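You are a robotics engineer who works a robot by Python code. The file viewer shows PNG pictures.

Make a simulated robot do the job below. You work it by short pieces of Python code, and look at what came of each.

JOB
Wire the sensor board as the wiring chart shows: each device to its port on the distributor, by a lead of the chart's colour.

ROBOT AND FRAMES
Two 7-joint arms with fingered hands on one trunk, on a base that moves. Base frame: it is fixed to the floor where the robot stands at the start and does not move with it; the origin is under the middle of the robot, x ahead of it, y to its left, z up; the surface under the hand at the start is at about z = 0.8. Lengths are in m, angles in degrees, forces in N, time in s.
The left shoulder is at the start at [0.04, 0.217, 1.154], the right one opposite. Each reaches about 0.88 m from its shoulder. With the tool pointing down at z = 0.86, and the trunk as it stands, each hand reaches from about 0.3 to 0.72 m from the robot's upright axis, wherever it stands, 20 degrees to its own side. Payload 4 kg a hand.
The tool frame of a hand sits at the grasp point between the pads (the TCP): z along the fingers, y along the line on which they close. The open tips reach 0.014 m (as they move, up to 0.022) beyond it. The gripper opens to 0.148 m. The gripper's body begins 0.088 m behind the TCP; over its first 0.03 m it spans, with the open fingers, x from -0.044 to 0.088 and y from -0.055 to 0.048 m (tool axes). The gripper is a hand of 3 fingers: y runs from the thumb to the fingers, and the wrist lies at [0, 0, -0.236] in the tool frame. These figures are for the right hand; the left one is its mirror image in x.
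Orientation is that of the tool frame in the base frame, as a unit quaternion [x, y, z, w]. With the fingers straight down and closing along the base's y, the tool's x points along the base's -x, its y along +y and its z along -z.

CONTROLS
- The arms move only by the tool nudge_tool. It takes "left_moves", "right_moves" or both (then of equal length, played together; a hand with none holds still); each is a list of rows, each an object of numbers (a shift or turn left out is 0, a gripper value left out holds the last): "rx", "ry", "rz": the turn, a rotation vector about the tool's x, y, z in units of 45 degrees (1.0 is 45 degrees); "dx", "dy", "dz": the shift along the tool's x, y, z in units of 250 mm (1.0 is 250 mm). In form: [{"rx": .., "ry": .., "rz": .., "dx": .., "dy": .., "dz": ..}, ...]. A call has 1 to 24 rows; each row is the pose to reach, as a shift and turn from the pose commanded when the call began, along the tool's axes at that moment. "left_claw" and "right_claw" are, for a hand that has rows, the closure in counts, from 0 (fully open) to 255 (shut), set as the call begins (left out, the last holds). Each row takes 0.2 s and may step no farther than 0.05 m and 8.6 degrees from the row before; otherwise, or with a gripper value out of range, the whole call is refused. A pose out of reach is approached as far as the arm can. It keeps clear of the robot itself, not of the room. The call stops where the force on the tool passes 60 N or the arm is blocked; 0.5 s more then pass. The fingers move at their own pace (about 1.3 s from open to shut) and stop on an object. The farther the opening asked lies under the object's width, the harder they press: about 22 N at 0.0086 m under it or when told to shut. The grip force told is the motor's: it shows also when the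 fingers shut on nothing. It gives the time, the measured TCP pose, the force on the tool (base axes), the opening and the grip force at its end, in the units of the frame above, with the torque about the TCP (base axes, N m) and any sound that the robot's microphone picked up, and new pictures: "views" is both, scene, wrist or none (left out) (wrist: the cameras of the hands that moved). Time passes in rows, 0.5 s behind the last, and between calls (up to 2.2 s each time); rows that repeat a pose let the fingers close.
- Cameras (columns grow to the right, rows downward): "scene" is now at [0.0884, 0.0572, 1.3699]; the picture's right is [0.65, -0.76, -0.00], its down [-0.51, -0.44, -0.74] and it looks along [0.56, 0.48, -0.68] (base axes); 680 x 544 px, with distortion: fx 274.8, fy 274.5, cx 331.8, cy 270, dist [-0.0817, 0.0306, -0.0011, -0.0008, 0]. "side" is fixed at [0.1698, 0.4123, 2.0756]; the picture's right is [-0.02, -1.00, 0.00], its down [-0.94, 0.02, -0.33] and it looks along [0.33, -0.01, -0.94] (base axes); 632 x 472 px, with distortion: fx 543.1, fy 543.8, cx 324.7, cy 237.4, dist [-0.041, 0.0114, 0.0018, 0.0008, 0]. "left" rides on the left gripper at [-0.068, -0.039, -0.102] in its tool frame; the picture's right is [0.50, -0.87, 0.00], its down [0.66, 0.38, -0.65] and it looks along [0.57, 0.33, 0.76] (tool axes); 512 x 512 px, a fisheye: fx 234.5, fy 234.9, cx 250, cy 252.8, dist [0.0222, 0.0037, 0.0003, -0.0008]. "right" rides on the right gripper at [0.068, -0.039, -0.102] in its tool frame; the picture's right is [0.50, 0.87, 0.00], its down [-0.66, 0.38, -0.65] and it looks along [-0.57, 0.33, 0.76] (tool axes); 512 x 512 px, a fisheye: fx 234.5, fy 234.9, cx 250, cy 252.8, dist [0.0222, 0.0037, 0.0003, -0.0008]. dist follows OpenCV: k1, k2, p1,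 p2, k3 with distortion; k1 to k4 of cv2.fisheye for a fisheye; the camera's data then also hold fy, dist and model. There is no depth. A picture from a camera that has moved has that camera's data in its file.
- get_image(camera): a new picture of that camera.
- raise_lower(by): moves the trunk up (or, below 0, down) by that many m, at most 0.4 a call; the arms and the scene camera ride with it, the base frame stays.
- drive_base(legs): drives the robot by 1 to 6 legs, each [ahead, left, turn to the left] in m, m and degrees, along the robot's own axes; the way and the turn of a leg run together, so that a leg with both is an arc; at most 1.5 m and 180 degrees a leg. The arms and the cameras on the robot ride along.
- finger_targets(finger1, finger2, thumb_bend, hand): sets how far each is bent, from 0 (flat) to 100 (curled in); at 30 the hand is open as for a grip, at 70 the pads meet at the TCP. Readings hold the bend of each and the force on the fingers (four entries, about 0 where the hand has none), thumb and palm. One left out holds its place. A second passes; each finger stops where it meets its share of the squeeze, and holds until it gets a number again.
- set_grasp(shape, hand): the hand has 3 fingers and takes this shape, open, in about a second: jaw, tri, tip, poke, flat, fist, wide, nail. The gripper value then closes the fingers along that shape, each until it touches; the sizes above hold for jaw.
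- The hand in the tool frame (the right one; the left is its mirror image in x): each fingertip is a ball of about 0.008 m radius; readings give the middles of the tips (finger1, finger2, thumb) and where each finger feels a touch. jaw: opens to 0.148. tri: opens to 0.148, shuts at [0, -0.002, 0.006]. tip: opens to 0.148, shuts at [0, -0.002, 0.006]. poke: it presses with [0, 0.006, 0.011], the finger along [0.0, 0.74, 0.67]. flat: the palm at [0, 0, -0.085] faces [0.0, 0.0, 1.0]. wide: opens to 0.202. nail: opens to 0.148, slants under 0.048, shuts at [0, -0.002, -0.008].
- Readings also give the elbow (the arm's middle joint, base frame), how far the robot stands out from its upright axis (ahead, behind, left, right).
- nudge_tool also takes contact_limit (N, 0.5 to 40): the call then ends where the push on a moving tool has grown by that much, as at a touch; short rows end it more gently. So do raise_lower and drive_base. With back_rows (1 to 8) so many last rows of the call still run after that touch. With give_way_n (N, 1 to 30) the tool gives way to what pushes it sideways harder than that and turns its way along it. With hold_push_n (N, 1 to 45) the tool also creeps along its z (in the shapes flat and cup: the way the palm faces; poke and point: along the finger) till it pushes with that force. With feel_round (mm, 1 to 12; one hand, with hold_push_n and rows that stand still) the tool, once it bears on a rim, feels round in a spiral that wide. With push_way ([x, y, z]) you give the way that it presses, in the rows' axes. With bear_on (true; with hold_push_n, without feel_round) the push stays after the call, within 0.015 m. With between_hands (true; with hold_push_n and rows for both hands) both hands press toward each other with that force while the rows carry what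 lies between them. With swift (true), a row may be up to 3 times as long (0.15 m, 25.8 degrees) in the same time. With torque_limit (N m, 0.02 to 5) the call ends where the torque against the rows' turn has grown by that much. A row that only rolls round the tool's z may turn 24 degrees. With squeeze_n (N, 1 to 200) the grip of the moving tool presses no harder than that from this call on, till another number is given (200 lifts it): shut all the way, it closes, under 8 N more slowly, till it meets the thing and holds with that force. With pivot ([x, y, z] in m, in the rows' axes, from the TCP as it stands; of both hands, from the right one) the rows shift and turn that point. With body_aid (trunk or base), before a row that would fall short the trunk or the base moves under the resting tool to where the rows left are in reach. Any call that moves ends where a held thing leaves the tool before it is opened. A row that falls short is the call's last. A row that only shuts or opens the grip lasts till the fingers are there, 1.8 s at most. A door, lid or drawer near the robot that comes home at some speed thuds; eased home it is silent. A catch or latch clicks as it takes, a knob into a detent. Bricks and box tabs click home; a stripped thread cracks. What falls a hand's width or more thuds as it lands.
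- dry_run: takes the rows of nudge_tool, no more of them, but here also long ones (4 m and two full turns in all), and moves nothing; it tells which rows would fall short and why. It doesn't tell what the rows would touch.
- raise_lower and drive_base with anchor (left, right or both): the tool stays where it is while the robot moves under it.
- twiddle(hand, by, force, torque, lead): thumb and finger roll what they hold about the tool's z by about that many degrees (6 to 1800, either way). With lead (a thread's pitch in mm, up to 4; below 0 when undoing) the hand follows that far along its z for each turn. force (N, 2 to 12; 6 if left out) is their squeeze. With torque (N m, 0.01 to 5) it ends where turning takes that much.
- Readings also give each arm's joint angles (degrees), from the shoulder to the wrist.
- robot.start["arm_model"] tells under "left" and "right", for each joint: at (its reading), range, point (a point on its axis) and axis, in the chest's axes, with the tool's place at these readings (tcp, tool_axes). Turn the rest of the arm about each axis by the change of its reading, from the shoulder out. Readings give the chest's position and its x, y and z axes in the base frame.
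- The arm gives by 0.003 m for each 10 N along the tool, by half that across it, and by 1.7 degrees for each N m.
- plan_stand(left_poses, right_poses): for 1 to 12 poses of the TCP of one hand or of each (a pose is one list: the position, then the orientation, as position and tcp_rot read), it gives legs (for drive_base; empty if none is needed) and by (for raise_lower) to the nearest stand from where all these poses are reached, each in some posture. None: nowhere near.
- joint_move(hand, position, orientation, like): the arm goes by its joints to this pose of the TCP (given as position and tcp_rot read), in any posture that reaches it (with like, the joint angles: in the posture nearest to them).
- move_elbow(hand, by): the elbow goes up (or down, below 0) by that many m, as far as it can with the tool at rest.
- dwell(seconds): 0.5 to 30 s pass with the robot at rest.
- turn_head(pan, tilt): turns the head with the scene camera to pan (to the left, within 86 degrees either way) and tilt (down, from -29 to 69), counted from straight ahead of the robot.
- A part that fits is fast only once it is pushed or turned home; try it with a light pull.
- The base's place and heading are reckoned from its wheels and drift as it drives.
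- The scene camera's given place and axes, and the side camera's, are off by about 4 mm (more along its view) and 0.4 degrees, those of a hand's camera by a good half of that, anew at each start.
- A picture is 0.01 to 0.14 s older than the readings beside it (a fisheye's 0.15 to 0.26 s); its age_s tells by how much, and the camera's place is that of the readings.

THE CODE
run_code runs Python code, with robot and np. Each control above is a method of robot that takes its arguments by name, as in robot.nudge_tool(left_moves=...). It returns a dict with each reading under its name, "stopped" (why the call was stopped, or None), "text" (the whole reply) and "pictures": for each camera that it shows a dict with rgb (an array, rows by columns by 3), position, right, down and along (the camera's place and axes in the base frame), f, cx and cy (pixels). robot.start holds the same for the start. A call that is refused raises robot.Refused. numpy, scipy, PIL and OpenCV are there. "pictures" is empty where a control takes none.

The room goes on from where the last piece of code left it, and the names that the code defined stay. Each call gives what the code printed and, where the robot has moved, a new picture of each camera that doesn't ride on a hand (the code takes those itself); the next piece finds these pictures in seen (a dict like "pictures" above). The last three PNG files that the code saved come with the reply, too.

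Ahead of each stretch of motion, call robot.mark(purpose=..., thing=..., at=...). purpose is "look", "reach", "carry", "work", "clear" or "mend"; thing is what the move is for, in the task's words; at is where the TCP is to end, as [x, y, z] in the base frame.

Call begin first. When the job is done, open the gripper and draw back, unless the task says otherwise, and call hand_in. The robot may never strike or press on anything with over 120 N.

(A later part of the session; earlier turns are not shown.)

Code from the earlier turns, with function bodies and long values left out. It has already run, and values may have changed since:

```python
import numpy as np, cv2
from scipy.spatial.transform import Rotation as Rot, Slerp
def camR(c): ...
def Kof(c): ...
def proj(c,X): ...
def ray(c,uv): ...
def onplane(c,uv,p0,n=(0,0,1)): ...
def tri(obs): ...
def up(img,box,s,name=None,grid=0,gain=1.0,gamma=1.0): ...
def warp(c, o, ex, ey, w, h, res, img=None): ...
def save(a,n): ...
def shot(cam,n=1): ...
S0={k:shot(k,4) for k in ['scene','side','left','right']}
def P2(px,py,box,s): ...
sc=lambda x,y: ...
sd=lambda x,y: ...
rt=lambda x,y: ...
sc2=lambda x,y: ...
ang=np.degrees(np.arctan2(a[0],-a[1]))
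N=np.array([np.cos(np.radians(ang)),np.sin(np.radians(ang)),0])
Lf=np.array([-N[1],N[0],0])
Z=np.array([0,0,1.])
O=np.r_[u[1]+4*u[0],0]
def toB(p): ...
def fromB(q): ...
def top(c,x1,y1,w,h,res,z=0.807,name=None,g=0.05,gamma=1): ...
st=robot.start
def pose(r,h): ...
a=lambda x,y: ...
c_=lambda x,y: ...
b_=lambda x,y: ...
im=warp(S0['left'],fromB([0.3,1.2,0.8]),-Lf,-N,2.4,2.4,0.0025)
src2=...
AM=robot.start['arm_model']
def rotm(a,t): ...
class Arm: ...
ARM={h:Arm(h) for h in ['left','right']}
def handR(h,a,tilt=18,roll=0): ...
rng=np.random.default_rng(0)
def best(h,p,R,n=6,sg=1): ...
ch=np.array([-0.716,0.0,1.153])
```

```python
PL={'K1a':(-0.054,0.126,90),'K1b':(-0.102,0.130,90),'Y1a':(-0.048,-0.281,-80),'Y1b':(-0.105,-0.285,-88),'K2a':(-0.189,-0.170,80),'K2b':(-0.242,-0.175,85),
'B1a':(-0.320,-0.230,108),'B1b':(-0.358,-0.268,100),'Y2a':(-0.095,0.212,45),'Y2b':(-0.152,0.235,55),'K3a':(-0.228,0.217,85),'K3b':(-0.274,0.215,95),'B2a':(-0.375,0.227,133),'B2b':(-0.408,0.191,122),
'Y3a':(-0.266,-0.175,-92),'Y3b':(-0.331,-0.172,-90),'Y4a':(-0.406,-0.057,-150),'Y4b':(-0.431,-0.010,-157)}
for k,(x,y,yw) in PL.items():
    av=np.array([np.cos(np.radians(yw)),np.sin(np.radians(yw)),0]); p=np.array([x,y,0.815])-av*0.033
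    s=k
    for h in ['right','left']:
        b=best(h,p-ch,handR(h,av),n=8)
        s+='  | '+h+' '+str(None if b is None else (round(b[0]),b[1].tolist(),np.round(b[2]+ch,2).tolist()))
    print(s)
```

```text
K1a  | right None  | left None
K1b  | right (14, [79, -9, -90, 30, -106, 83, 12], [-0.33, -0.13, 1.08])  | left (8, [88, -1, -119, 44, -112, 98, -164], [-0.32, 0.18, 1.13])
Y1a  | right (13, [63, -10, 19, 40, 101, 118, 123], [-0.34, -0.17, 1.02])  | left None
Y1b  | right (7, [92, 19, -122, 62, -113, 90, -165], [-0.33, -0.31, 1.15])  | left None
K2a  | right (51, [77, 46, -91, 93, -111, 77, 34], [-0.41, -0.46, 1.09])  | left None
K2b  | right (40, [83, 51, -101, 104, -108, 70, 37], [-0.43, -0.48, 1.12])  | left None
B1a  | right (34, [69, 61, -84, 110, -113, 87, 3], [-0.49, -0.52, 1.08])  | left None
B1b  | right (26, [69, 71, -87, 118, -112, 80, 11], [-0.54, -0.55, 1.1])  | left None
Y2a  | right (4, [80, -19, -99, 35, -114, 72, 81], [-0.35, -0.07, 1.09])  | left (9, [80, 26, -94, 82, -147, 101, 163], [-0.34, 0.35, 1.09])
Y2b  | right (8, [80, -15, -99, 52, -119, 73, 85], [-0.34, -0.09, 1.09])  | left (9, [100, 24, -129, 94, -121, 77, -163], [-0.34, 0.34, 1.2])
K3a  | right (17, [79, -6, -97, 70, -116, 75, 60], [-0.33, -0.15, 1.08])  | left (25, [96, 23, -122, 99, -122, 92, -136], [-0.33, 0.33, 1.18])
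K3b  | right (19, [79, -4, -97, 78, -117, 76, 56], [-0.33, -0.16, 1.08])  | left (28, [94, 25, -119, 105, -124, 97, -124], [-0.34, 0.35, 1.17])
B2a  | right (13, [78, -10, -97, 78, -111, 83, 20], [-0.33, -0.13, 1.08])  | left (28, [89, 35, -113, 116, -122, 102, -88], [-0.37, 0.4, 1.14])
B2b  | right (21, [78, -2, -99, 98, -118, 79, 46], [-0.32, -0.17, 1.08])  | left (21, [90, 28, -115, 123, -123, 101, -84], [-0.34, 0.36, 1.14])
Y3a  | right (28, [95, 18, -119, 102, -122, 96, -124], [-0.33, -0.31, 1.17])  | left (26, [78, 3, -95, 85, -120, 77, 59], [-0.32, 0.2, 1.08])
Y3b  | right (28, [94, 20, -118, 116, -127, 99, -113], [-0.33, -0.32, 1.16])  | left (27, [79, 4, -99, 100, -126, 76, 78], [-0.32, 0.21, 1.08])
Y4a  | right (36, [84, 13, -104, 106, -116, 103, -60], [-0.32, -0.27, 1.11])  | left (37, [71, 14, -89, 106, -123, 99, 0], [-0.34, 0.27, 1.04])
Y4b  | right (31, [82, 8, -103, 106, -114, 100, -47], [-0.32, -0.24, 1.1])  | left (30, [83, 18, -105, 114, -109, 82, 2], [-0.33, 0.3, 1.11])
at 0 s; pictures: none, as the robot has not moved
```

```python
def leg(dx,dy,th):
    t=np.radians(th)
    V=np.eye(2) if abs(t)<1e-6 else np.array([[np.sin(t),-(1-np.cos(t))],[1-np.cos(t),np.sin(t)]])/t
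    v=np.linalg.solve(V,[dx,dy]); return [float(v[0]),float(v[1]),float(th)]
tg=fromB([-0.725,0.0,0]); print(tg, leg(tg[0]-0.0002,tg[1]-0.0019,ang))
robot.mark(purpose='reach',thing='the leads in front of the sensor board',at=[float(v) for v in fromB([-0.345,0.04,1.217])])
r=robot.drive_base(legs=[leg(tg[0]-0.0002,tg[1]-0.0019,ang)]); print(r['text'])
r=robot.turn_head(pan=0,tilt=45); print(r['head pan, tilt'])
LAST=r
```

```text
[-0.0468  0.4445  0.    ] [0.013372350432840933, 0.44624486821223086, 15.568194838929365]
clock: 3.8
left_position: [-0.1423, 0.9343, 1.2424]
left_tcp_rot: [-0.142, 0.99, -0.001, -0.001]
left_force: [-0.6, 0.4, -0.1]
left_torque: [0.02, -0.01, 0.0]
left_width: 0.1479
left_grasp_force: 0.1
left_shape: jaw
left_bend: [30.0, 30.0, 30.0]
left_finger forces: [0.0, 0.1, 0.0, 0.1, 0.1, 0.0]
left_fingertips: [[-0.0705, 0.0407, 0.0055], [0.071, 0.0406, 0.0058], [0.0, -0.0821, 0.0058]]
left_joint angles: [136.2, 16.5, 43.0, 108.3, -2.4, 120.6, 81.2]
left_elbow: [0.1102, 0.8375, 1.418]
right_position: [0.3067, 0.584, 1.2178]
right_tcp_rot: [-0.142, 0.99, 0.0, -0.002]
right_force: [-0.4, 0.7, -0.6]
right_torque: [-0.01, -0.01, 0.02]
right_width: 0.148
right_grasp_force: 0.0
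right_shape: jaw
right_bend: [30.0, 30.0, 30.0]
right_finger forces: [0.0, 0.1, 0.0, 0.1, 0.1, 0.1]
right_fingertips: [[0.0715, 0.0411, 0.0067], [-0.0716, 0.0414, 0.006], [0.0004, -0.0821, 0.0056]]
right_joint angles: [122.5, 5.1, -76.1, 84.7, -109.4, 136.8, 127.1]
right_elbow: [0.3469, 0.3242, 1.3586]
trunk travel left (down, up): [-0.325, 0.181]
robot x, y, heading: [-0.0479, 0.4354, 16.3]
stands out: [0.463, 0.276, 0.56, 0.284]
chest position: [-0.0442, 0.4416, 1.1536]
chest axes: [[0.96, 0.28, -0.0034], [-0.28, 0.96, -0.001], [0.003, 0.0019, 1.0]]
head pan, tilt: [40.8, 42.4]
[0.1, 45.0]
at 5 s; pictures: scene, side
```

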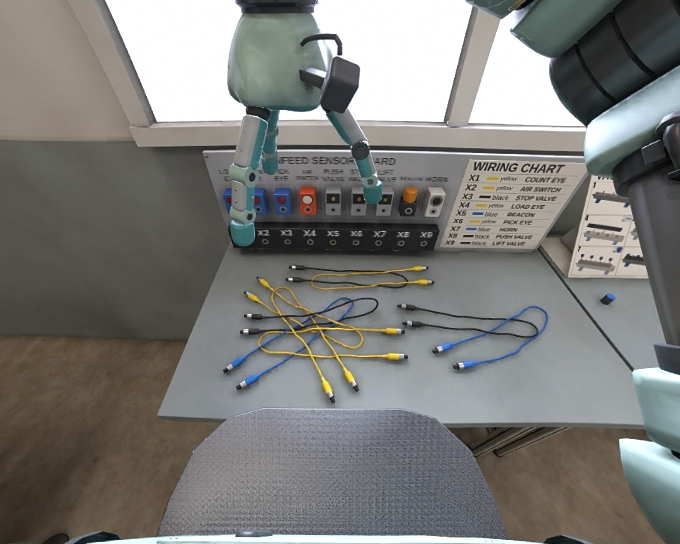

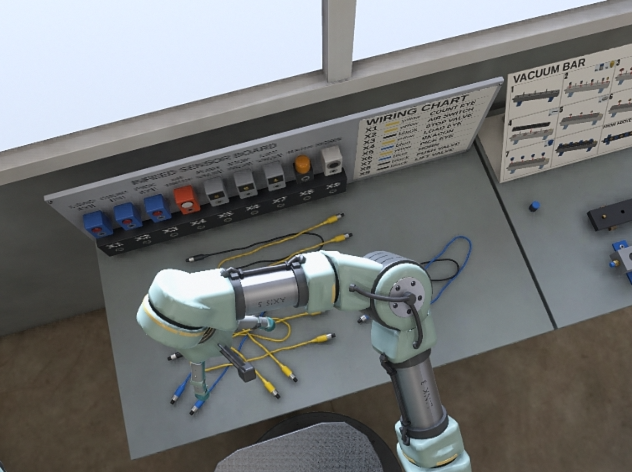

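```python
S1={k:shot(k,4) for k in ['scene','side','right']}; S1['r']=LAST
up(S1['scene']['rgb'],(200,140,600,260),3.8,'a.png')
robot.mark(purpose='reach',thing='first lead',at=[float(v) for v in LAST['right_position']])
r=robot.finger_targets(finger1=69,finger2=69,thumb_bend=54,hand='right'); LAST=r
def show(r,h):
    print('t',r['clock'],'stop',r['stopped'],{k[len(h)+1:]:v for k,v in r.items() if k.startswith(h+'_')},{k:v for k,v in r.items() if 'sound' in k})
show(r,'right')
S2={k:shot(k,4) for k in ['scene','side','right']}; S2['r']=r
save(np.hstack([up(S1['right']['rgb'],(0,0,512,512),1.5),up(S2['right']['rgb'],(0,0,512,512),1.5)]),'b.png')
up(S2['scene']['rgb'],(200,0,420,260),4,'c.png',grid=20)
```

```text
t 7.4 stop None {'position': [0.3046, 0.5838, 1.2172], 'tcp_rot': [-0.142, 0.99, 0.0, -0.002], 'force': [-0.8, -0.4, 0.5], 'mean force': [-0.14, -0.1, -0.08], 'torque': [0.01, 0.0, 0.03], 'width': 0.0288, 'grasp_force': 0.0, 'shape': 'fingers', 'bend': [69.0, 69.0, 54.0], 'finger forces': [0.1, 0.0, 0.0, 0.0, 0.0, 0.0], 'fingertips': [[0.009, 0.0054, 0.0061], [-0.009, 0.0039, 0.0056], [0.0004, -0.0379, 0.0058]], 'joint angles': [122.6, 5.4, -75.9, 85.1, -109.3, 136.9, 127.2], 'elbow': [0.3434, 0.3228, 1.3557]} {}
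at 7 s; pictures: scene, side, a.png, b.png, c.png
```

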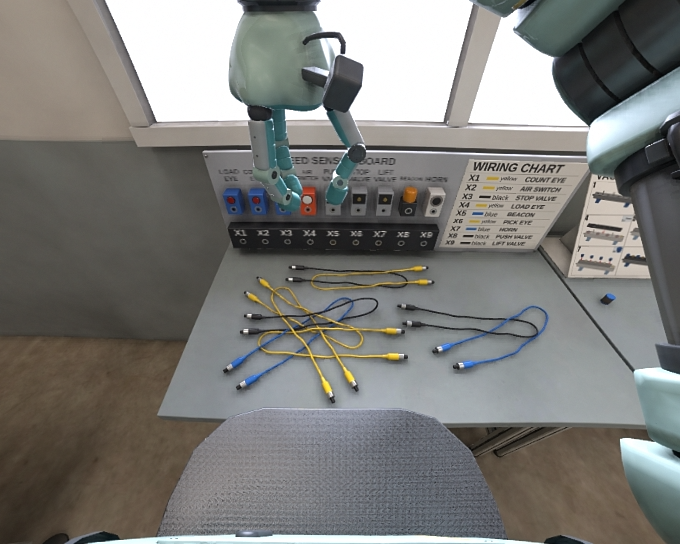

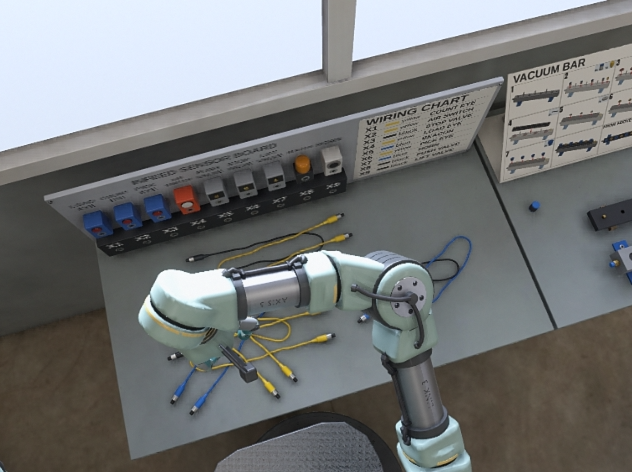

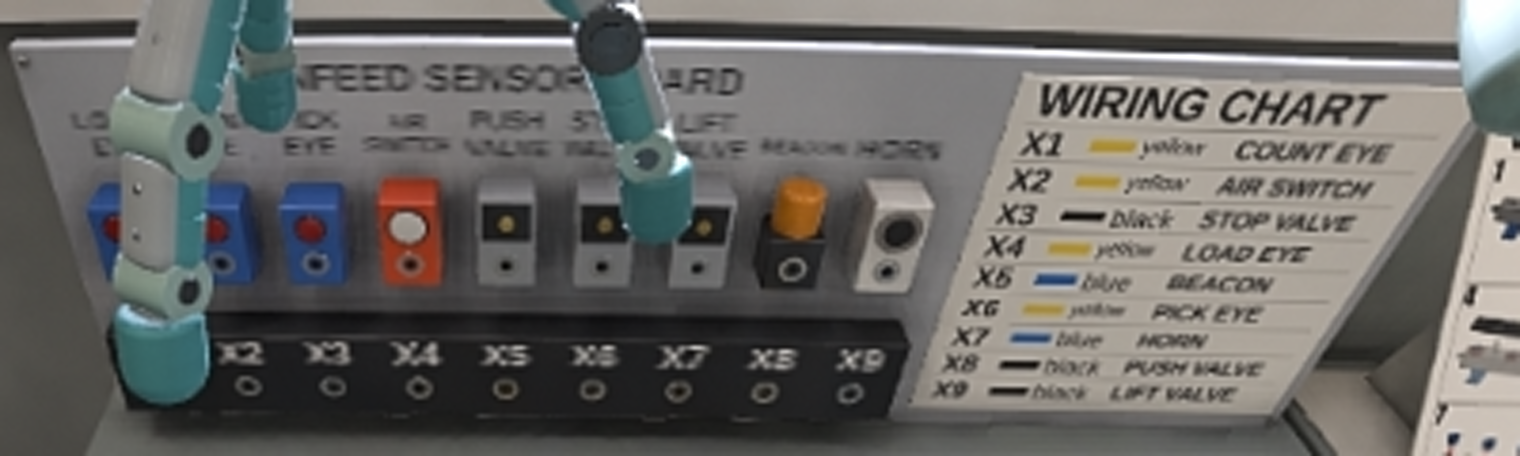

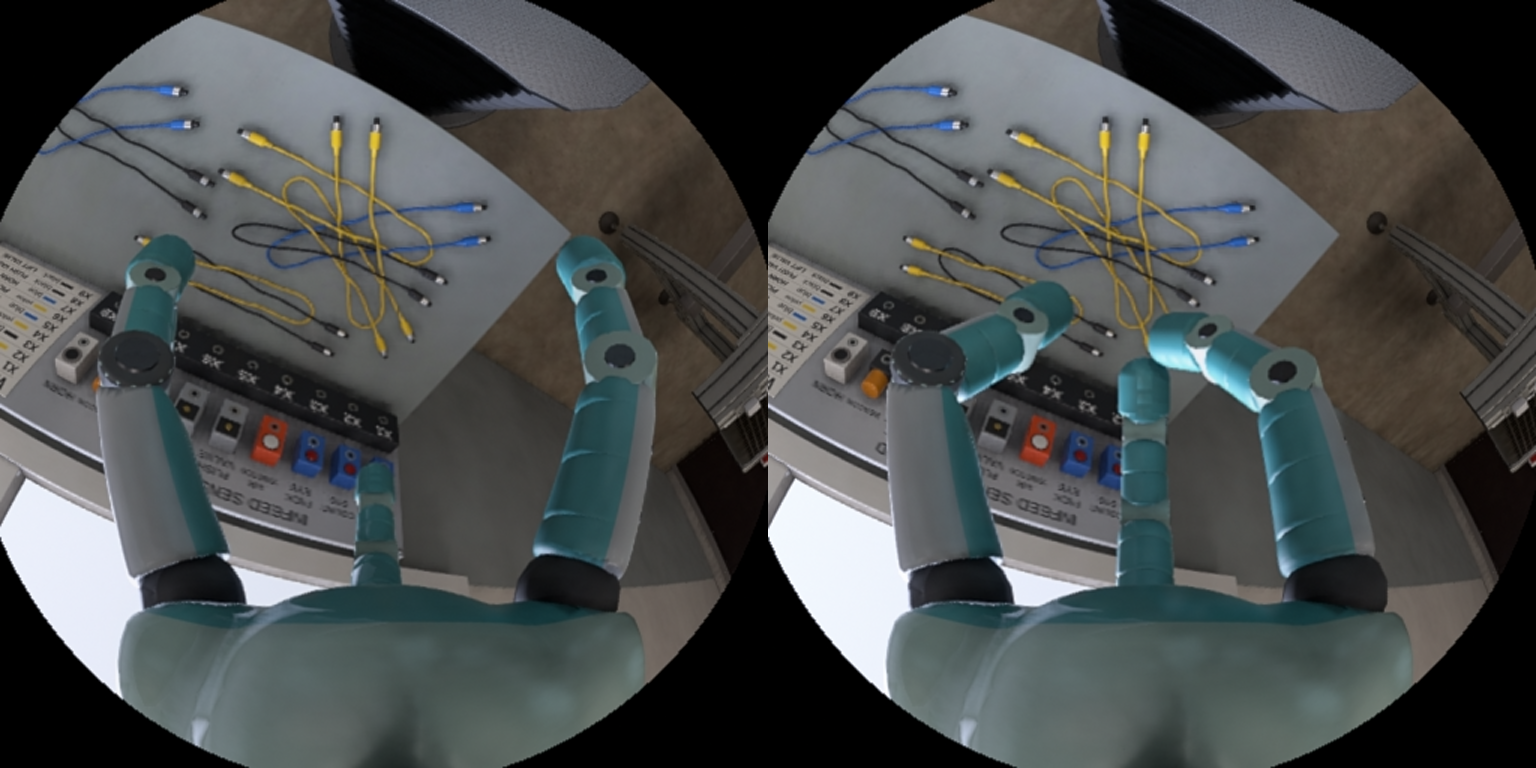

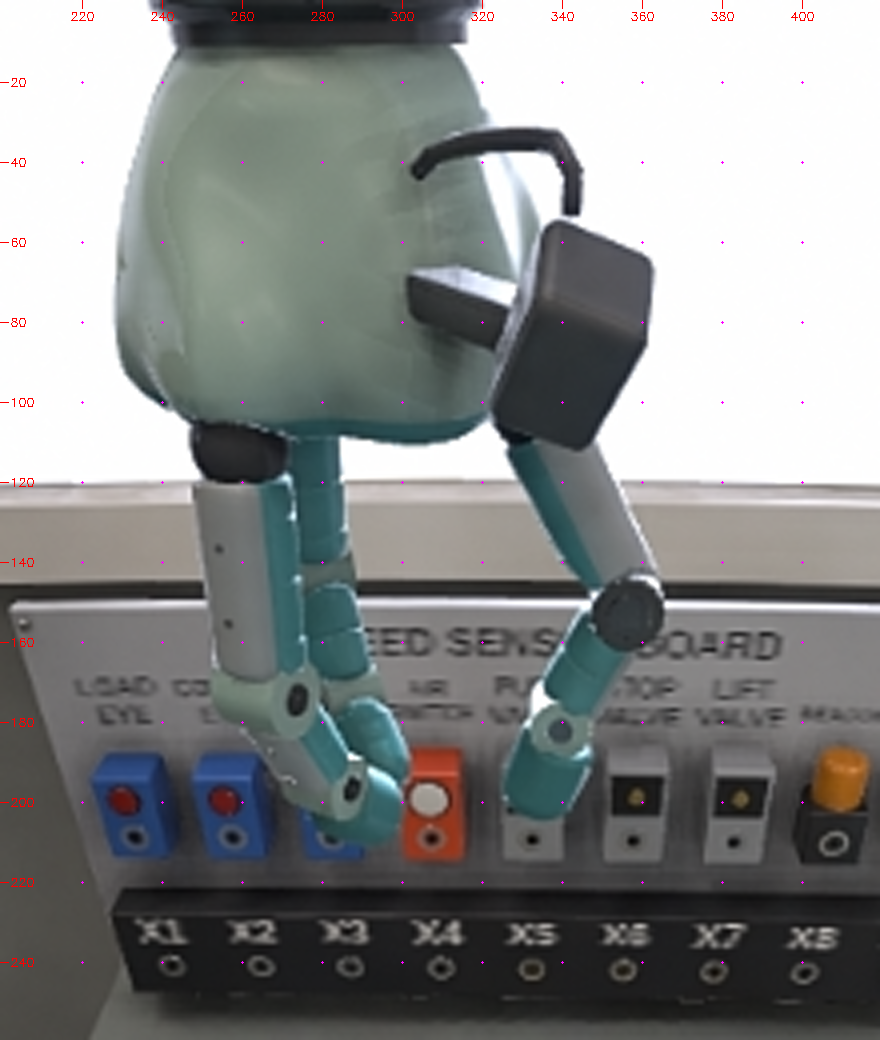

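```python
c=S2['right']; pR,RR=pose(S2['r'],'right')
up(c['rgb'],(70,170,390,300),4.5,'a.png',grid=10)
q=lambda x,y:((x-768)/1.5-.17,y/1.5-.17)
for name,az,pts in [('f1',30,[q(1208,331),q(1279,372)]),('th',-90,[q(1024,316),q(925,356)])]:
    er=np.array([np.cos(np.radians(az)),np.sin(np.radians(az)),0]); n=np.array([-er[1],er[0],0])
    camt=(c['position']-pR)@RR; sg=np.sign(camt@n)
    for uv,hw in zip(pts,[0.008,0.0095]):
        X=onplane(c,uv,pR+RR@(n*sg*hw),RR@n)[0]; Xt=(X-pR)@RR
        print(name,Xt,Xt@er)
print(proj(c,pR+np.array(S2['r']['right_fingertips'])@RR.T))
s4=lambda x,y:P2(x,y,(200,0),4)
for a1,b1 in [(q(1208,331),s4(352,788)),(q(1279,372),s4(297,699)),(q(1024,316),s4(560,732)),(q(925,356),s4(627,615))]:
    X,e=tri([(c,a1),(S2['scene'],b1)]); print((X-pR)@RR,e)
print((c['position']-pR)@RR, camR(c)@RR)
```

```text
f1 [ 0.0267  0.0062 -0.0116] 0.026175335340077724
f1 [ 0.0401  0.0122 -0.0417] 0.04079699468120906
th [ 0.008  -0.0456 -0.0181] 0.045560773824722484
th [ 0.0095 -0.0614 -0.0488] 0.06143126741381752
[[269.0444 225.4852]
 [250.6068 246.5699]
 [191.5139 204.188 ]]
[ 0.0246  0.0075 -0.0058] [0.001398668916035353, 0.001398668916035488]
[ 0.0384  0.0148 -0.0367] [0.0013286339381900366, 0.0013286339381901372]
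[ 0.001  -0.0464 -0.0082] [0.00022533925912584106, 0.0002253392591257298]
[ 0.0012 -0.0635 -0.0405] [0.0010996607280325623, 0.0010996607280326384]
[ 0.0677 -0.0401 -0.1025] [[ 0.4989  0.8667  0.0043]
 [-0.6544  0.38   -0.6538]
 [-0.5682  0.3233  0.7567]]
at 7 s; pictures: a.png
```

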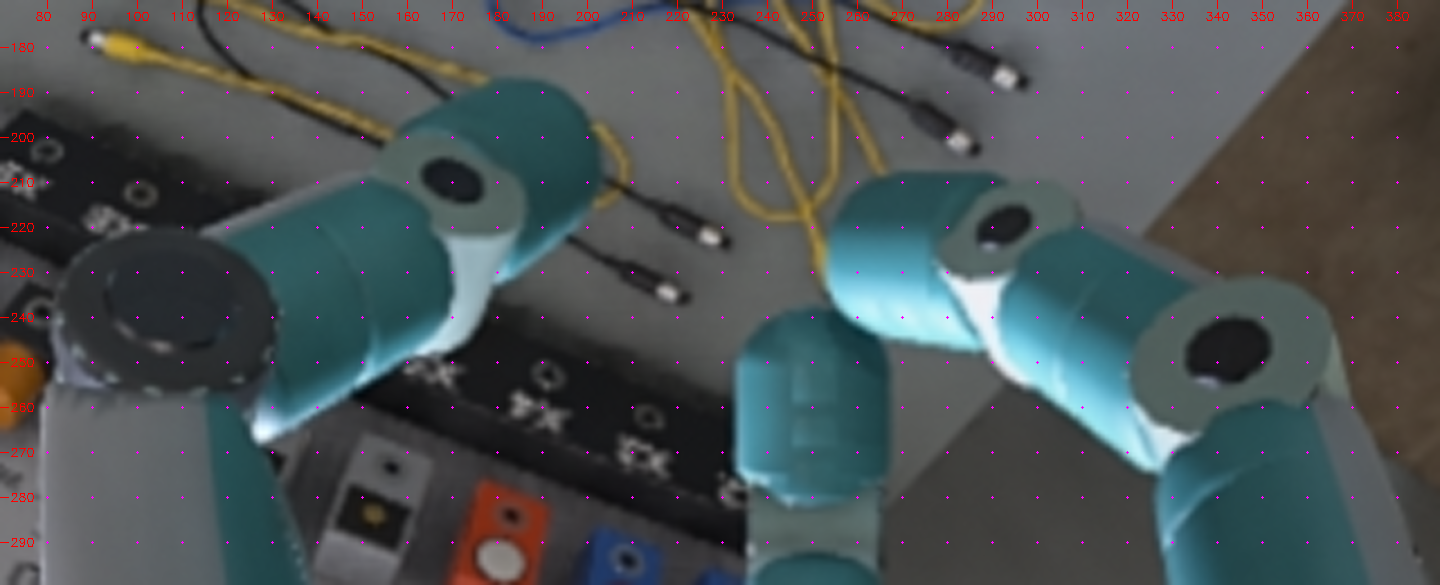

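```python
src3=r'''
from scipy.optimize import least_squares
Z=np.array([0,0,1.])
# everything below works in the board frame: x into the board (0 = socket faces), y left (0 = X5), z up
G=dict(zX=0.857,zD=0.9675,pitch=0.066)
def sock(n,g=None):
    g=g or G
    return np.array([0,(5-int(n[1]))*g['pitch'],g['zX'] if n[0]=='X' else g['zD']])
SN=['X%d'%i for i in range(1,10)]+['D%d'%i for i in range(1,10)]
def Rz(t): return np.array([[np.cos(t),-np.sin(t),0],[np.sin(t),np.cos(t),0],[0,0,1.]])
def w2b(p,s): return (np.array(p,float)-np.array([s[0],s[1],0]))@Rz(s[2])
def b2w(p,s): return np.array(p,float)@Rz(s[2]).T+np.array([s[0],s[1],0])
def camB(c,s=None,m=None):
    name=c['name']
    if s is None: s=STAND[0 if name=='side' else c['stand']]
    if m is None: m=MOUNT[name]
    R=camR(c); p=np.array(c['position'])+R.T@m[:3]; R=Rot.from_rotvec(m[3:]).as_matrix()@R
    R=R@Rz(s[2]); d=dict(c); d.update(position=w2b(p,s),right=R[0],down=R[1],along=R[2]); return d
def shot(cam,n=2):
    ims=[]
    for i in range(n):
        r=robot.get_image(camera=cam); c=dict(r['pictures'][cam]); ims.append(c['rgb'].astype(np.float32))
    c['rgb']=np.mean(ims,0).astype(np.float32); c['name']=cam; c['stand']=len(STAND)-1; return c
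def ringfind(cb,n,search=0.008,res=0.00025):
    p=sock(n); hw=search+0.011
    uv=proj(cb,p)[0]; H,W=cb['rgb'].shape[:2]
    if not(8<uv[0]<W-8 and 8<uv[1]<H-8) or (p-cb['position'])@cb['along']<0.02: return None
    im=warp(cb,p+[0,hw,hw],[0,-1,0],[0,0,-1],2*hw+res/2,2*hw+res/2,res).astype(np.float32)
    g=im.mean(2) if n not in('D1','D2','D3','D4') else im[:,:,1]
    k=int(0.0105/res); yy,xx=np.mgrid[-k:k+1,-k:k+1]*res; r=np.hypot(xx,yy)
    dist=np.linalg.norm(p-cb['position']); px=dist/cb['f']; ci=abs((p-cb['position'])[0])/dist
    outer={'X':0.0,'D1':.55,'D2':.55,'D3':.55,'D4':.45,'D8':0.1,'D9':1.3}.get(n if n[0]=='D' else 'X',1.0)
    T=np.where(r<RIN,0.,np.where(r<ROUT,1.,outer)).astype(np.float32)
    T=cv2.GaussianBlur(T,(0,0),0.55*px/res,sigmaY=0.55*px/res/max(ci,.3))
    M=cv2.matchTemplate(g,T,cv2.TM_CCOEFF_NORMED); j,i=np.unravel_index(M.argmax(),M.shape); sc=M[j,i]
    if not(0<i<M.shape[1]-1 and 0<j<M.shape[0]-1): return None
    di=.5*(M[j,i-1]-M[j,i+1])/(M[j,i-1]-2*sc+M[j,i+1]); dj=.5*(M[j-1,i]-M[j+1,i])/(M[j-1,i]-2*sc+M[j+1,i])
    X=p+np.array([0,hw-(i+di+k)*res,hw-(j+dj+k)*res])
    return dict(uv=proj(cb,X)[0],d=X-p,sc=float(sc),im=im,px=px)
RIN,ROUT=0.0052,0.0085
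def detect(c,names=SN,search=0.008,thr=0.8):
    cb=camB(c); o={}
    for n in names:
        f=ringfind(cb,n,search)
        if f and f['sc']>thr: o[n]=f
    return o
OBS=[]   # (camera without picture, socket, uv, sigma px)
def addobs(c,o,sig=0.3):
    cc={k:v for k,v in c.items() if k!='rgb'}
    OBS.append((cc,list(o),np.array([o[n]['uv'] for n in o]),sig))
def adjust(verbose=True):
    cams=['scene','side','left','right']; ns=len(STAND)
    x0=np.r_[np.ravel(STAND),np.concatenate([MOUNT[k] for k in cams]),G['zX'],G['zD'],G['pitch']]
    def unpack(x):
        return x[:3*ns].reshape(ns,3),{k:x[3*ns+6*i:3*ns+6*i+6] for i,k in enumerate(cams)},dict(zX=x[-3],zD=x[-2],pitch=x[-1])
    prev=np.array(STAND).copy()
    def res(x,split=False):
        S,M,g=unpack(x); r=[]
        for c,ns_,uv,sig in OBS:
            if len(ns_)==0: continue
            cb=camB(c,S[0 if c['name']=='side' else c['stand']],M[c['name']])
            r.append(((proj(cb,[sock(n,g) for n in ns_])-uv)/sig).ravel())
        if split: return r
        for k in cams:
            f=1 if k in('scene','side') else .55
            r.append(M[k]/np.array([.003,.003,.005,.005,.005,.005])/f)
        r.append(((S-prev)/0.05).ravel()); r.append([(g['pitch']-0.066)/0.0003])
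        return np.concatenate(r)
    so=least_squares(res,x0,loss='soft_l1',x_scale=0.001)
    S,M,g=unpack(so.x); STAND[:]=[s.copy() for s in S]; MOUNT.update(M); G.update(g)
    if verbose:
        print('stands',[np.round([s[0],s[1],np.degrees(s[2])],4).tolist() for s in S[-3:]],{k:round(v,4) for k,v in G.items()})
        for k in cams: print(k,np.round(M[k][:3]*1000,1),np.round(np.degrees(M[k][3:]),2),end='; ')
        print('\nrms',[round(float(np.sqrt(np.mean(r**2))),1) for r in res(so.x,True)][-14:])
def topv(c,x1=0.02,y1=0.36,w=1.0,h=0.5,res=0.0008,z=0.807,name=None,g=0.05,gamma=0.85,gain=1):
    im=warp(camB(c),[x1,y1,z],[0,-1,0],[-1,0,0],w,h,res)
    im=(np.clip(im*gain/255.,0,1)**gamma*255).astype(np.uint8).copy()
    for y in np.arange(np.ceil((y1-w)/g)*g,y1,g):
        X=int(round((y1-y)/res)); cv2.putText(im,'%.2f'%y,(X-15,14),0,.42,(255,0,0),1)
        for x in np.arange(np.ceil((x1-h)/g)*g,x1,g): cv2.circle(im,(X,int(round((x1-x)/res))),1,(255,0,255),-1)
    for x in np.arange(np.ceil((x1-h)/g)*g,x1,g): cv2.putText(im,'%.2f'%x,(2,int((x1-x)/res)+4),0,.42,(255,0,0),1)
    if name: save(im,name)
    return im
'''
open('lib3.py','w').write(src3); exec(src3)
STAND=[np.array([O[0],O[1],np.radians(ang)]),np.array([O[0],O[1],np.radians(ang)])]
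MOUNT={k:np.zeros(6) for k in ['scene','side','left','right']}
for S,i in [(S0,0),(S1,1),(S2,1)]:
    for k in S:
        if k!='r': S[k]['name']=k; S[k]['stand']=i
for S,k in [(S0,'scene'),(S0,'side'),(S0,'right'),(S2,'scene'),(S1,'right'),(S2,'right')]:
    o=detect(S[k],search=0.014,thr=0.6); print(k,{n:(np.round(f['d'][1:]*1000,1).tolist(),round(f['sc'],2)) for n,f in o.items()})
im=warp(camB(S1['right']),[0,0.33,1.13],[0,-1,0],[0,0,-1],0.66,0.33,0.0005); save(im,'a.png')
```

```text
scene {'X2': ([-0.1, 0.8], 0.8), 'X3': ([0.3, 0.4], 0.7), 'X4': ([-0.4, -0.3], 0.86), 'X5': ([-0.2, 0.3], 0.72), 'X6': ([0.4, -0.3], 0.82), 'X7': ([0.4, -0.6], 0.8), 'X8': ([0.3, -1.1], 0.85), 'X9': ([-0.2, -1.3], 0.86), 'D1': ([-0.7, 0.6], 0.92), 'D2': ([0.1, -0.2], 0.95), 'D3': ([0.2, -0.0], 0.95), 'D4': ([0.5, -0.3], 0.92), 'D5': ([0.8, -0.5], 0.98), 'D6': ([0.8, -0.8], 0.96), 'D7': ([0.8, -0.8], 0.98), 'D8': ([0.1, -1.3], 0.83), 'D9': ([-0.5, -1.3], 0.92)}
side {'X1': ([0.3, 1.1], 0.65), 'X2': ([-1.0, 0.6], 0.65), 'X3': ([0.3, -0.0], 0.69), 'X4': ([-0.2, -0.8], 0.71), 'X5': ([-0.5, 0.6], 0.73), 'X6': ([-0.6, -0.3], 0.8), 'X7': ([-0.1, -0.5], 0.8), 'X8': ([-1.0, 0.5], 0.78), 'X9': ([-0.8, -0.7], 0.74), 'D1': ([0.5, -0.2], 0.87), 'D2': ([0.5, -0.6], 0.91), 'D3': ([0.3, -0.2], 0.85), 'D4': ([0.3, -0.9], 0.86), 'D5': ([0.1, -0.6], 0.94), 'D6': ([-0.5, -0.8], 0.94), 'D7': ([-0.6, -0.5], 0.94), 'D8': ([-1.1, 0.5], 0.75), 'D9': ([-1.0, -0.4], 0.92)}
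right {'X5': ([-4.7, 4.3], 0.78), 'X6': ([-5.4, 6.6], 0.71), 'X7': ([-3.7, 5.1], 0.6), 'X8': ([-3.3, 4.0], 0.73), 'X9': ([-2.8, 5.9], 0.79), 'D6': ([-3.4, 3.9], 0.96), 'D7': ([-2.2, 4.1], 0.97), 'D8': ([-2.3, 4.6], 0.81), 'D9': ([-1.7, 4.3], 0.97)}
scene {'X1': ([3.9, 1.0], 0.7), 'X2': ([4.0, 0.4], 0.83), 'X3': ([4.1, 0.3], 0.83), 'X4': ([4.0, -0.1], 0.76), 'X5': ([3.9, -1.0], 0.79), 'X6': ([3.2, -0.5], 0.81), 'X7': ([3.3, -0.8], 0.77), 'X8': ([2.8, -1.1], 0.75), 'X9': ([2.0, -1.0], 0.8), 'D1': ([4.4, -0.3], 0.97), 'D2': ([4.5, -0.3], 0.99), 'D3': ([4.7, -1.1], 0.82), 'D4': ([4.2, -0.5], 0.95), 'D5': ([4.0, -0.6], 0.95), 'D6': ([3.5, -0.8], 0.96), 'D7': ([3.0, -0.8], 0.96), 'D8': ([2.6, -0.5], 0.79), 'D9': ([1.8, -1.3], 0.95)}
right {'X1': ([-0.2, 9.5], 0.78), 'X2': ([0.5, 7.9], 0.79), 'X3': ([1.9, 8.1], 0.86), 'X4': ([1.8, 8.5], 0.69), 'X5': ([2.8, 7.5], 0.83), 'X6': ([2.6, 8.0], 0.83), 'X7': ([2.9, 7.3], 0.79), 'D2': ([1.5, 7.0], 0.94), 'D3': ([2.3, 7.0], 0.9), 'D4': ([2.6, 6.7], 0.91), 'D5': ([2.8, 6.6], 0.96), 'D6': ([3.3, 6.1], 0.95), 'D7': ([-11.5, -1.2], 0.64), 'D9': ([2.9, 6.0], 0.94)}
right {'X3': ([-0.3, 6.4], 0.86), 'X4': ([0.1, 7.1], 0.71), 'X8': ([1.1, 7.1], 0.73), 'X9': ([1.3, 6.5], 0.74), 'D3': ([0.8, 5.2], 0.93), 'D4': ([1.3, 5.1], 0.91), 'D5': ([1.5, 5.4], 0.96), 'D8': ([0.8, 5.7], 0.61), 'D9': ([1.2, 5.6], 0.94)}
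at 7 s; pictures: a.png
```

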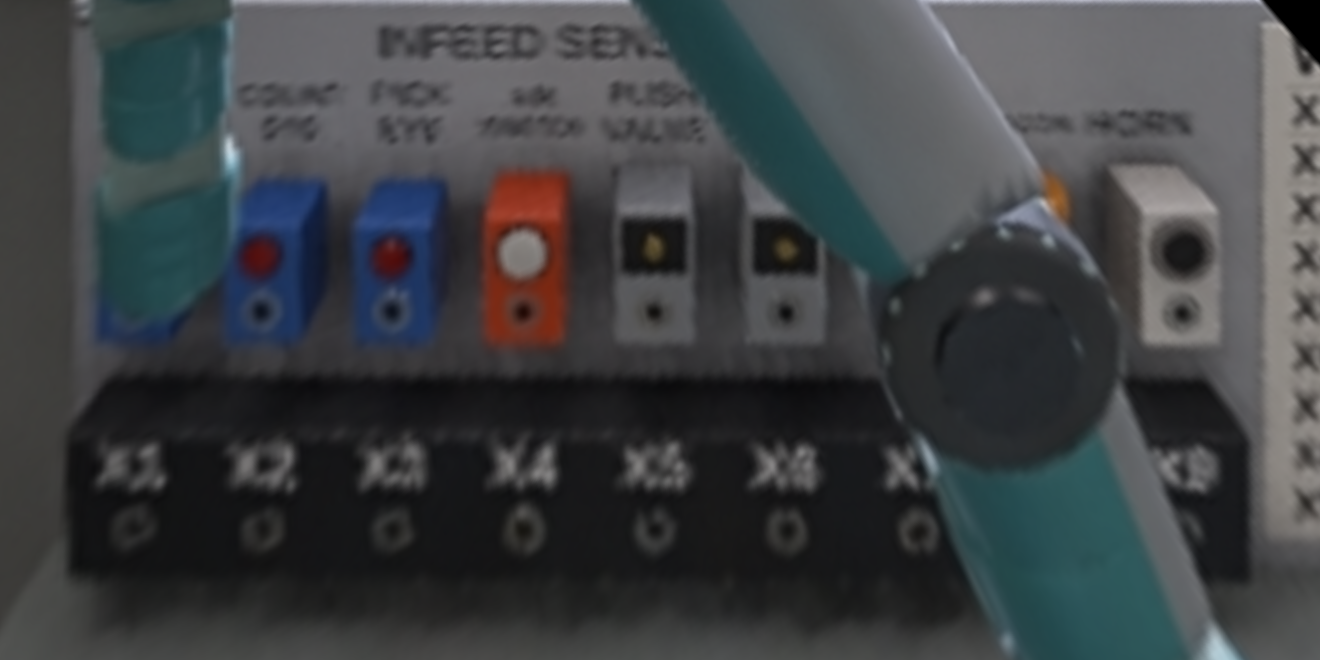

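```python
for S,k in [(S0,'scene'),(S0,'side'),(S0,'right'),(S2,'scene'),(S1,'right'),(S2,'right')]:
    o=detect(S[k],search=0.014,thr=0.68); addobs(S[k],o,0.25 if k!='right' else 0.5)
adjust()
src4=r'''
def rd(r):
    global LAST
    LAST=r; return r
def pose(h,r=None,s=None):
    r=r or LAST; s=STAND[-1] if s is None else s
    return w2b(r[h+'_position'],s),Rz(s[2]).T@Rot.from_quat(r[h+'_tcp_rot']).as_matrix()
def chest(r=None):
    r=r or LAST; s=STAND[-1]
    return w2b(r['chest position'],s),Rz(s[2]).T@Rot.from_matrix(np.array(r['chest axes']).T).as_matrix()
def W(p): return [round(float(v),4) for v in b2w(p,STAND[-1])]
def Wq(R): return [float(v) for v in Rot.from_matrix(Rz(STAND[-1][2])@R).as_quat()]
def mark(purpose,thing,p): robot.mark(purpose=purpose,thing=thing,at=W(p))
def show(h,r=None):
    r=r or LAST; p,R=pose(h,r); F=np.array(r.get(h+'_mean force',r[h+'_force']))@Rz(STAND[-1][2])
    extra=[l for l in r['text'].split('\n') if not l.startswith(('left_','right_','clock','trunk','robot x','stands','chest','head'))]
    print('t',r['clock'],'stop:',r['stopped'],'p',p,'F',np.round(F,1),'q',np.round(r[h+'_joint angles']).astype(int).tolist(),'| grip',r[h+'_grasp_force'],r[h+'_bend'],r[h+'_finger forces'],extra)
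def path(p0,R0,wps,v=0.035,w=8.0,blend=0.03,ease=2):
    # rows through the waypoints, corners rounded
    P=[np.array(p0,float)]+[np.array(a[0],float) for a in wps]; Rs=[R0]+[a[1] for a in wps]
    k=v/np.radians(w); ds=0.001; X=[];Q=[]
    for i in range(len(wps)):
        rv=Rot.from_matrix(Rs[i].T@Rs[i+1]).as_rotvec()
        L=max(np.linalg.norm(P[i+1]-P[i]),k*np.linalg.norm(rv),ds); n=int(np.ceil(L/ds)); t=np.arange(n)/n
        X.append(P[i]+t[:,None]*(P[i+1]-P[i])); Q.append((Rot.from_matrix(Rs[i])*Rot.from_rotvec(t[:,None]*rv)).as_quat())
    X.append(P[-1][None]); Q.append(Rot.from_matrix(Rs[-1]).as_quat()[None]); X=np.vstack(X);Q=np.vstack(Q)
    for i in range(1,len(Q)):
        if Q[i]@Q[i-1]<0: Q[i]*=-1
    A=np.c_[X,Q]; B=A.copy(); n=len(A); b=int(blend/ds); C=np.vstack([np.zeros(7),np.cumsum(A,0)])
    for i in range(n):
        m=min(b,i,n-1-i); B[i]=(C[i+m+1]-C[i-m])/(2*m+1)
    Rr=Rot.from_quat(B[:,3:])
    d=np.maximum(np.linalg.norm(np.diff(B[:,:3],axis=0),axis=1),k*(Rr[:-1].inv()*Rr[1:]).magnitude()); s=np.r_[0,np.cumsum(d)]
    nr=1
    while True:
        wt=np.array([min(1,(i+1)/(ease+1),(nr-i)/(ease+1)) for i in range(nr)])
        if s[-1]*wt.max()/wt.sum()<=v: break
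        nr+=1
    ss=np.cumsum(wt)/wt.sum()*s[-1]
    E=np.array([np.interp(ss,s,B[:,j]) for j in range(7)]).T; E[-1]=B[-1]
    return [(e[:3],Rot.from_quat(e[3:]).as_matrix()) for e in E]
def rows(p0,R0,pts):
    out=[]
    for p,R in pts:
        d=R0.T@(p-p0)/0.25; rv=np.degrees(Rot.from_matrix(R0.T@R).as_rotvec())/45
        out.append(dict(rx=float(rv[0]),ry=float(rv[1]),rz=float(rv[2]),dx=float(d[0]),dy=float(d[1]),dz=float(d[2])))
    return out
def move(h,wps,v=0.035,w=8.0,blend=0.03,ease=2,hold=0,check=True,**kw):
    p0,R0=pose(h); pts=path(p0,R0,wps,v,w,blend,ease); pts+=[pts[-1]]*hold
    nc=int(np.ceil(len(pts)/24)); per=int(np.ceil(len(pts)/nc))
    for i in range(0,len(pts),per):
        rw=rows(p0,R0,pts[i:i+per])
        if check:
            d=robot.dry_run(**{h+'_moves':rw})
            if not dry_ok(d): print('DRY RUN:',d['text']); raise RuntimeError('would fall short')
        r=rd(robot.nudge_tool(**{h+'_moves':rw},**kw))
        if r['stopped']: break
        p0,R0=pts[min(i+per,len(pts))-1]
    return r
def simik(h,pts,q=None,ch=None):
    cp,cR=ch or chest(); q=np.radians(LAST[h+'_joint angles']) if q is None else q; out=[]
    for p,R in pts:
        q,e,P=ARM[h].ik(cR.T@(p-cp),cR.T@R,q,it=16,k=0.03); out.append((np.degrees(q),e,P@cR.T+cp))
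    return out
def dirv(yaw): return np.array([np.cos(np.radians(yaw)),np.sin(np.radians(yaw)),0])
def yawof(a): return float(np.degrees(np.arctan2(a[1],a[0])))
def handR(h,a,tilt=26,roll=0):
    a=np.array(a,float); a/=np.linalg.norm(a); l=np.cross(Z,a); l/=np.linalg.norm(l); u=np.cross(a,l); t=np.radians(tilt)
    z=-u*np.cos(t)+a*np.sin(t)
    y=l if h=='right' else -l
    return rotm(a,np.radians(roll)*(-1 if h=='right' else 1))@np.c_[np.cross(y,z),y,z]
'''
open('lib4.py','w').write(src4); exec(src4)
show('right'); print(chest()[0])
p0,R0=pose('right'); pts=path(p0,R0,[(np.array([-0.37,-0.42,1.05]),handR('right',dirv(20),15))])
d=robot.dry_run(right_moves=rows(p0,R0,pts)); print(d)
print([np.round(o[0]).tolist() for o in simik('right',pts)][::4])
```

```text
stands [[0.6511, 0.639, 15.2754], [0.6503, 0.6424, 15.3563]] {'zX': np.float64(0.861), 'zD': np.float64(0.9708), 'pitch': np.float64(0.066)}
scene [ 1.6 -3.  -0.3] [-0.01  0.1   0.01]; side [-0.8  0.1 -0.5] [-0.    0.01 -0.26]; left [-0.  0.  0.] [ 0. -0.  0.]; right [ 0.3 -1.  -0.2] [-0.05 -0.22 -0.06]; 
rms [0.3, 0.4, 0.4, 0.3, 0.4, 0.7]
t 7.4 stop: None p [-0.3489  0.035   1.2172] F [-0.2 -0.1 -0.1] q [123, 5, -76, 85, -109, 137, 127] | grip 0.0 [69.0, 69.0, 54.0] [0.1, 0.0, 0.0, 0.0, 0.0, 0.0] []
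[-0.7224 -0.01    1.1543]
{'stopped': None, 'text': 'every row is in reach\nright fingertips at the last pose, as now bent (base frame): [[0.397, 0.139, 1.043], [0.411, 0.149, 1.048], [0.429, 0.109, 1.045]]', 'every row is in reach': '', 'right fingertips at the last pose, as now bent (base frame)': [[0.397, 0.139, 1.043], [0.411, 0.149, 1.048], [0.429, 0.109, 1.045]], 'pictures': {}}
[[125.0, 8.0, -81.0, 87.0, -101.0, 129.0, 130.0], [128.0, 29.0, -90.0, 111.0, -94.0, 115.0, 131.0], [127.0, 52.0, -93.0, 127.0, -101.0, 114.0, 117.0], [122.0, 77.0, -93.0, 130.0, -114.0, 119.0, 88.0]]
at 7 s; pictures: scene, side
```

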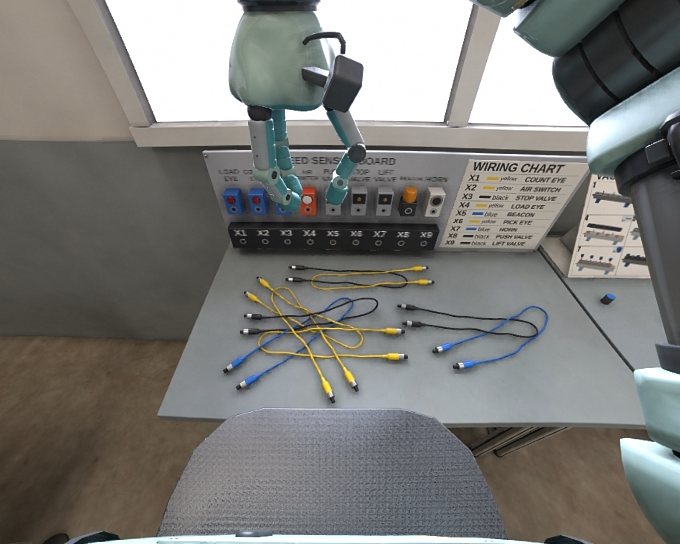

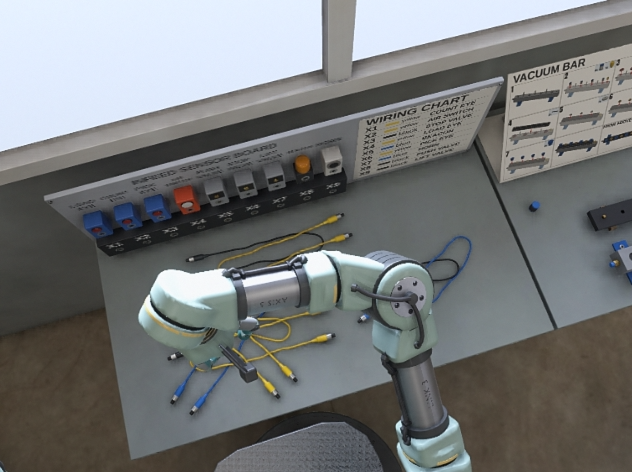

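```python
def dry_ok(d): return d['text'].startswith('every row is in reach')
pk=np.array([-0.27,-0.36,1.0])
mark('clear','right hand out of the way of the yellow lead',pk)
move('right',[(pk,handR('right',dirv(65),20))],v=0.045); show('right')
c=shot('right'); o=detect(c); addobs(c,o,0.5); print({n:(np.round(f['d'][1:]*1000,1).tolist(),round(f['sc'],2)) for n,f in o.items()})
save(up(c['rgb'],(0,0,512,512),2),'a.png')
c2=shot('scene'); o=detect(c2,thr=0.7); addobs(c2,o,0.25); adjust()
```

```text
t 11.4 stop: None p [-0.2684 -0.3599  1.0018] F [-0.  -0.1  0.3] q [94, 73, -82, 108, -107, 100, 30] | grip 0.1 [69.0, 69.0, 54.0] [0.1, 0.0, 0.1, 0.1, 0.0, 0.1] ["right joints allow a turn about the tool's z of: [140.0, -200.0]"]
{'D8': ([0.2, 0.3], 0.81), 'D9': ([0.9, 0.2], 0.85)}
stands [[0.6505, 0.6388, 15.2964], [0.6499, 0.6425, 15.3517]] {'zX': np.float64(0.8614), 'zD': np.float64(0.9712), 'pitch': np.float64(0.066)}
scene [ 1.7 -3.3 -0.5] [0.01 0.13 0.02]; side [-0.7  0.2 -0.4] [ 0.01  0.01 -0.24]; left [ 0. -0.  0.] [-0. -0. -0.]; right [ 0.4 -1.  -0.4] [-0.05 -0.23 -0.05]; 
rms [0.3, 0.4, 0.4, 0.3, 0.4, 0.7, 0.2, 0.3]
at 11 s; pictures: scene, side, a.png
```

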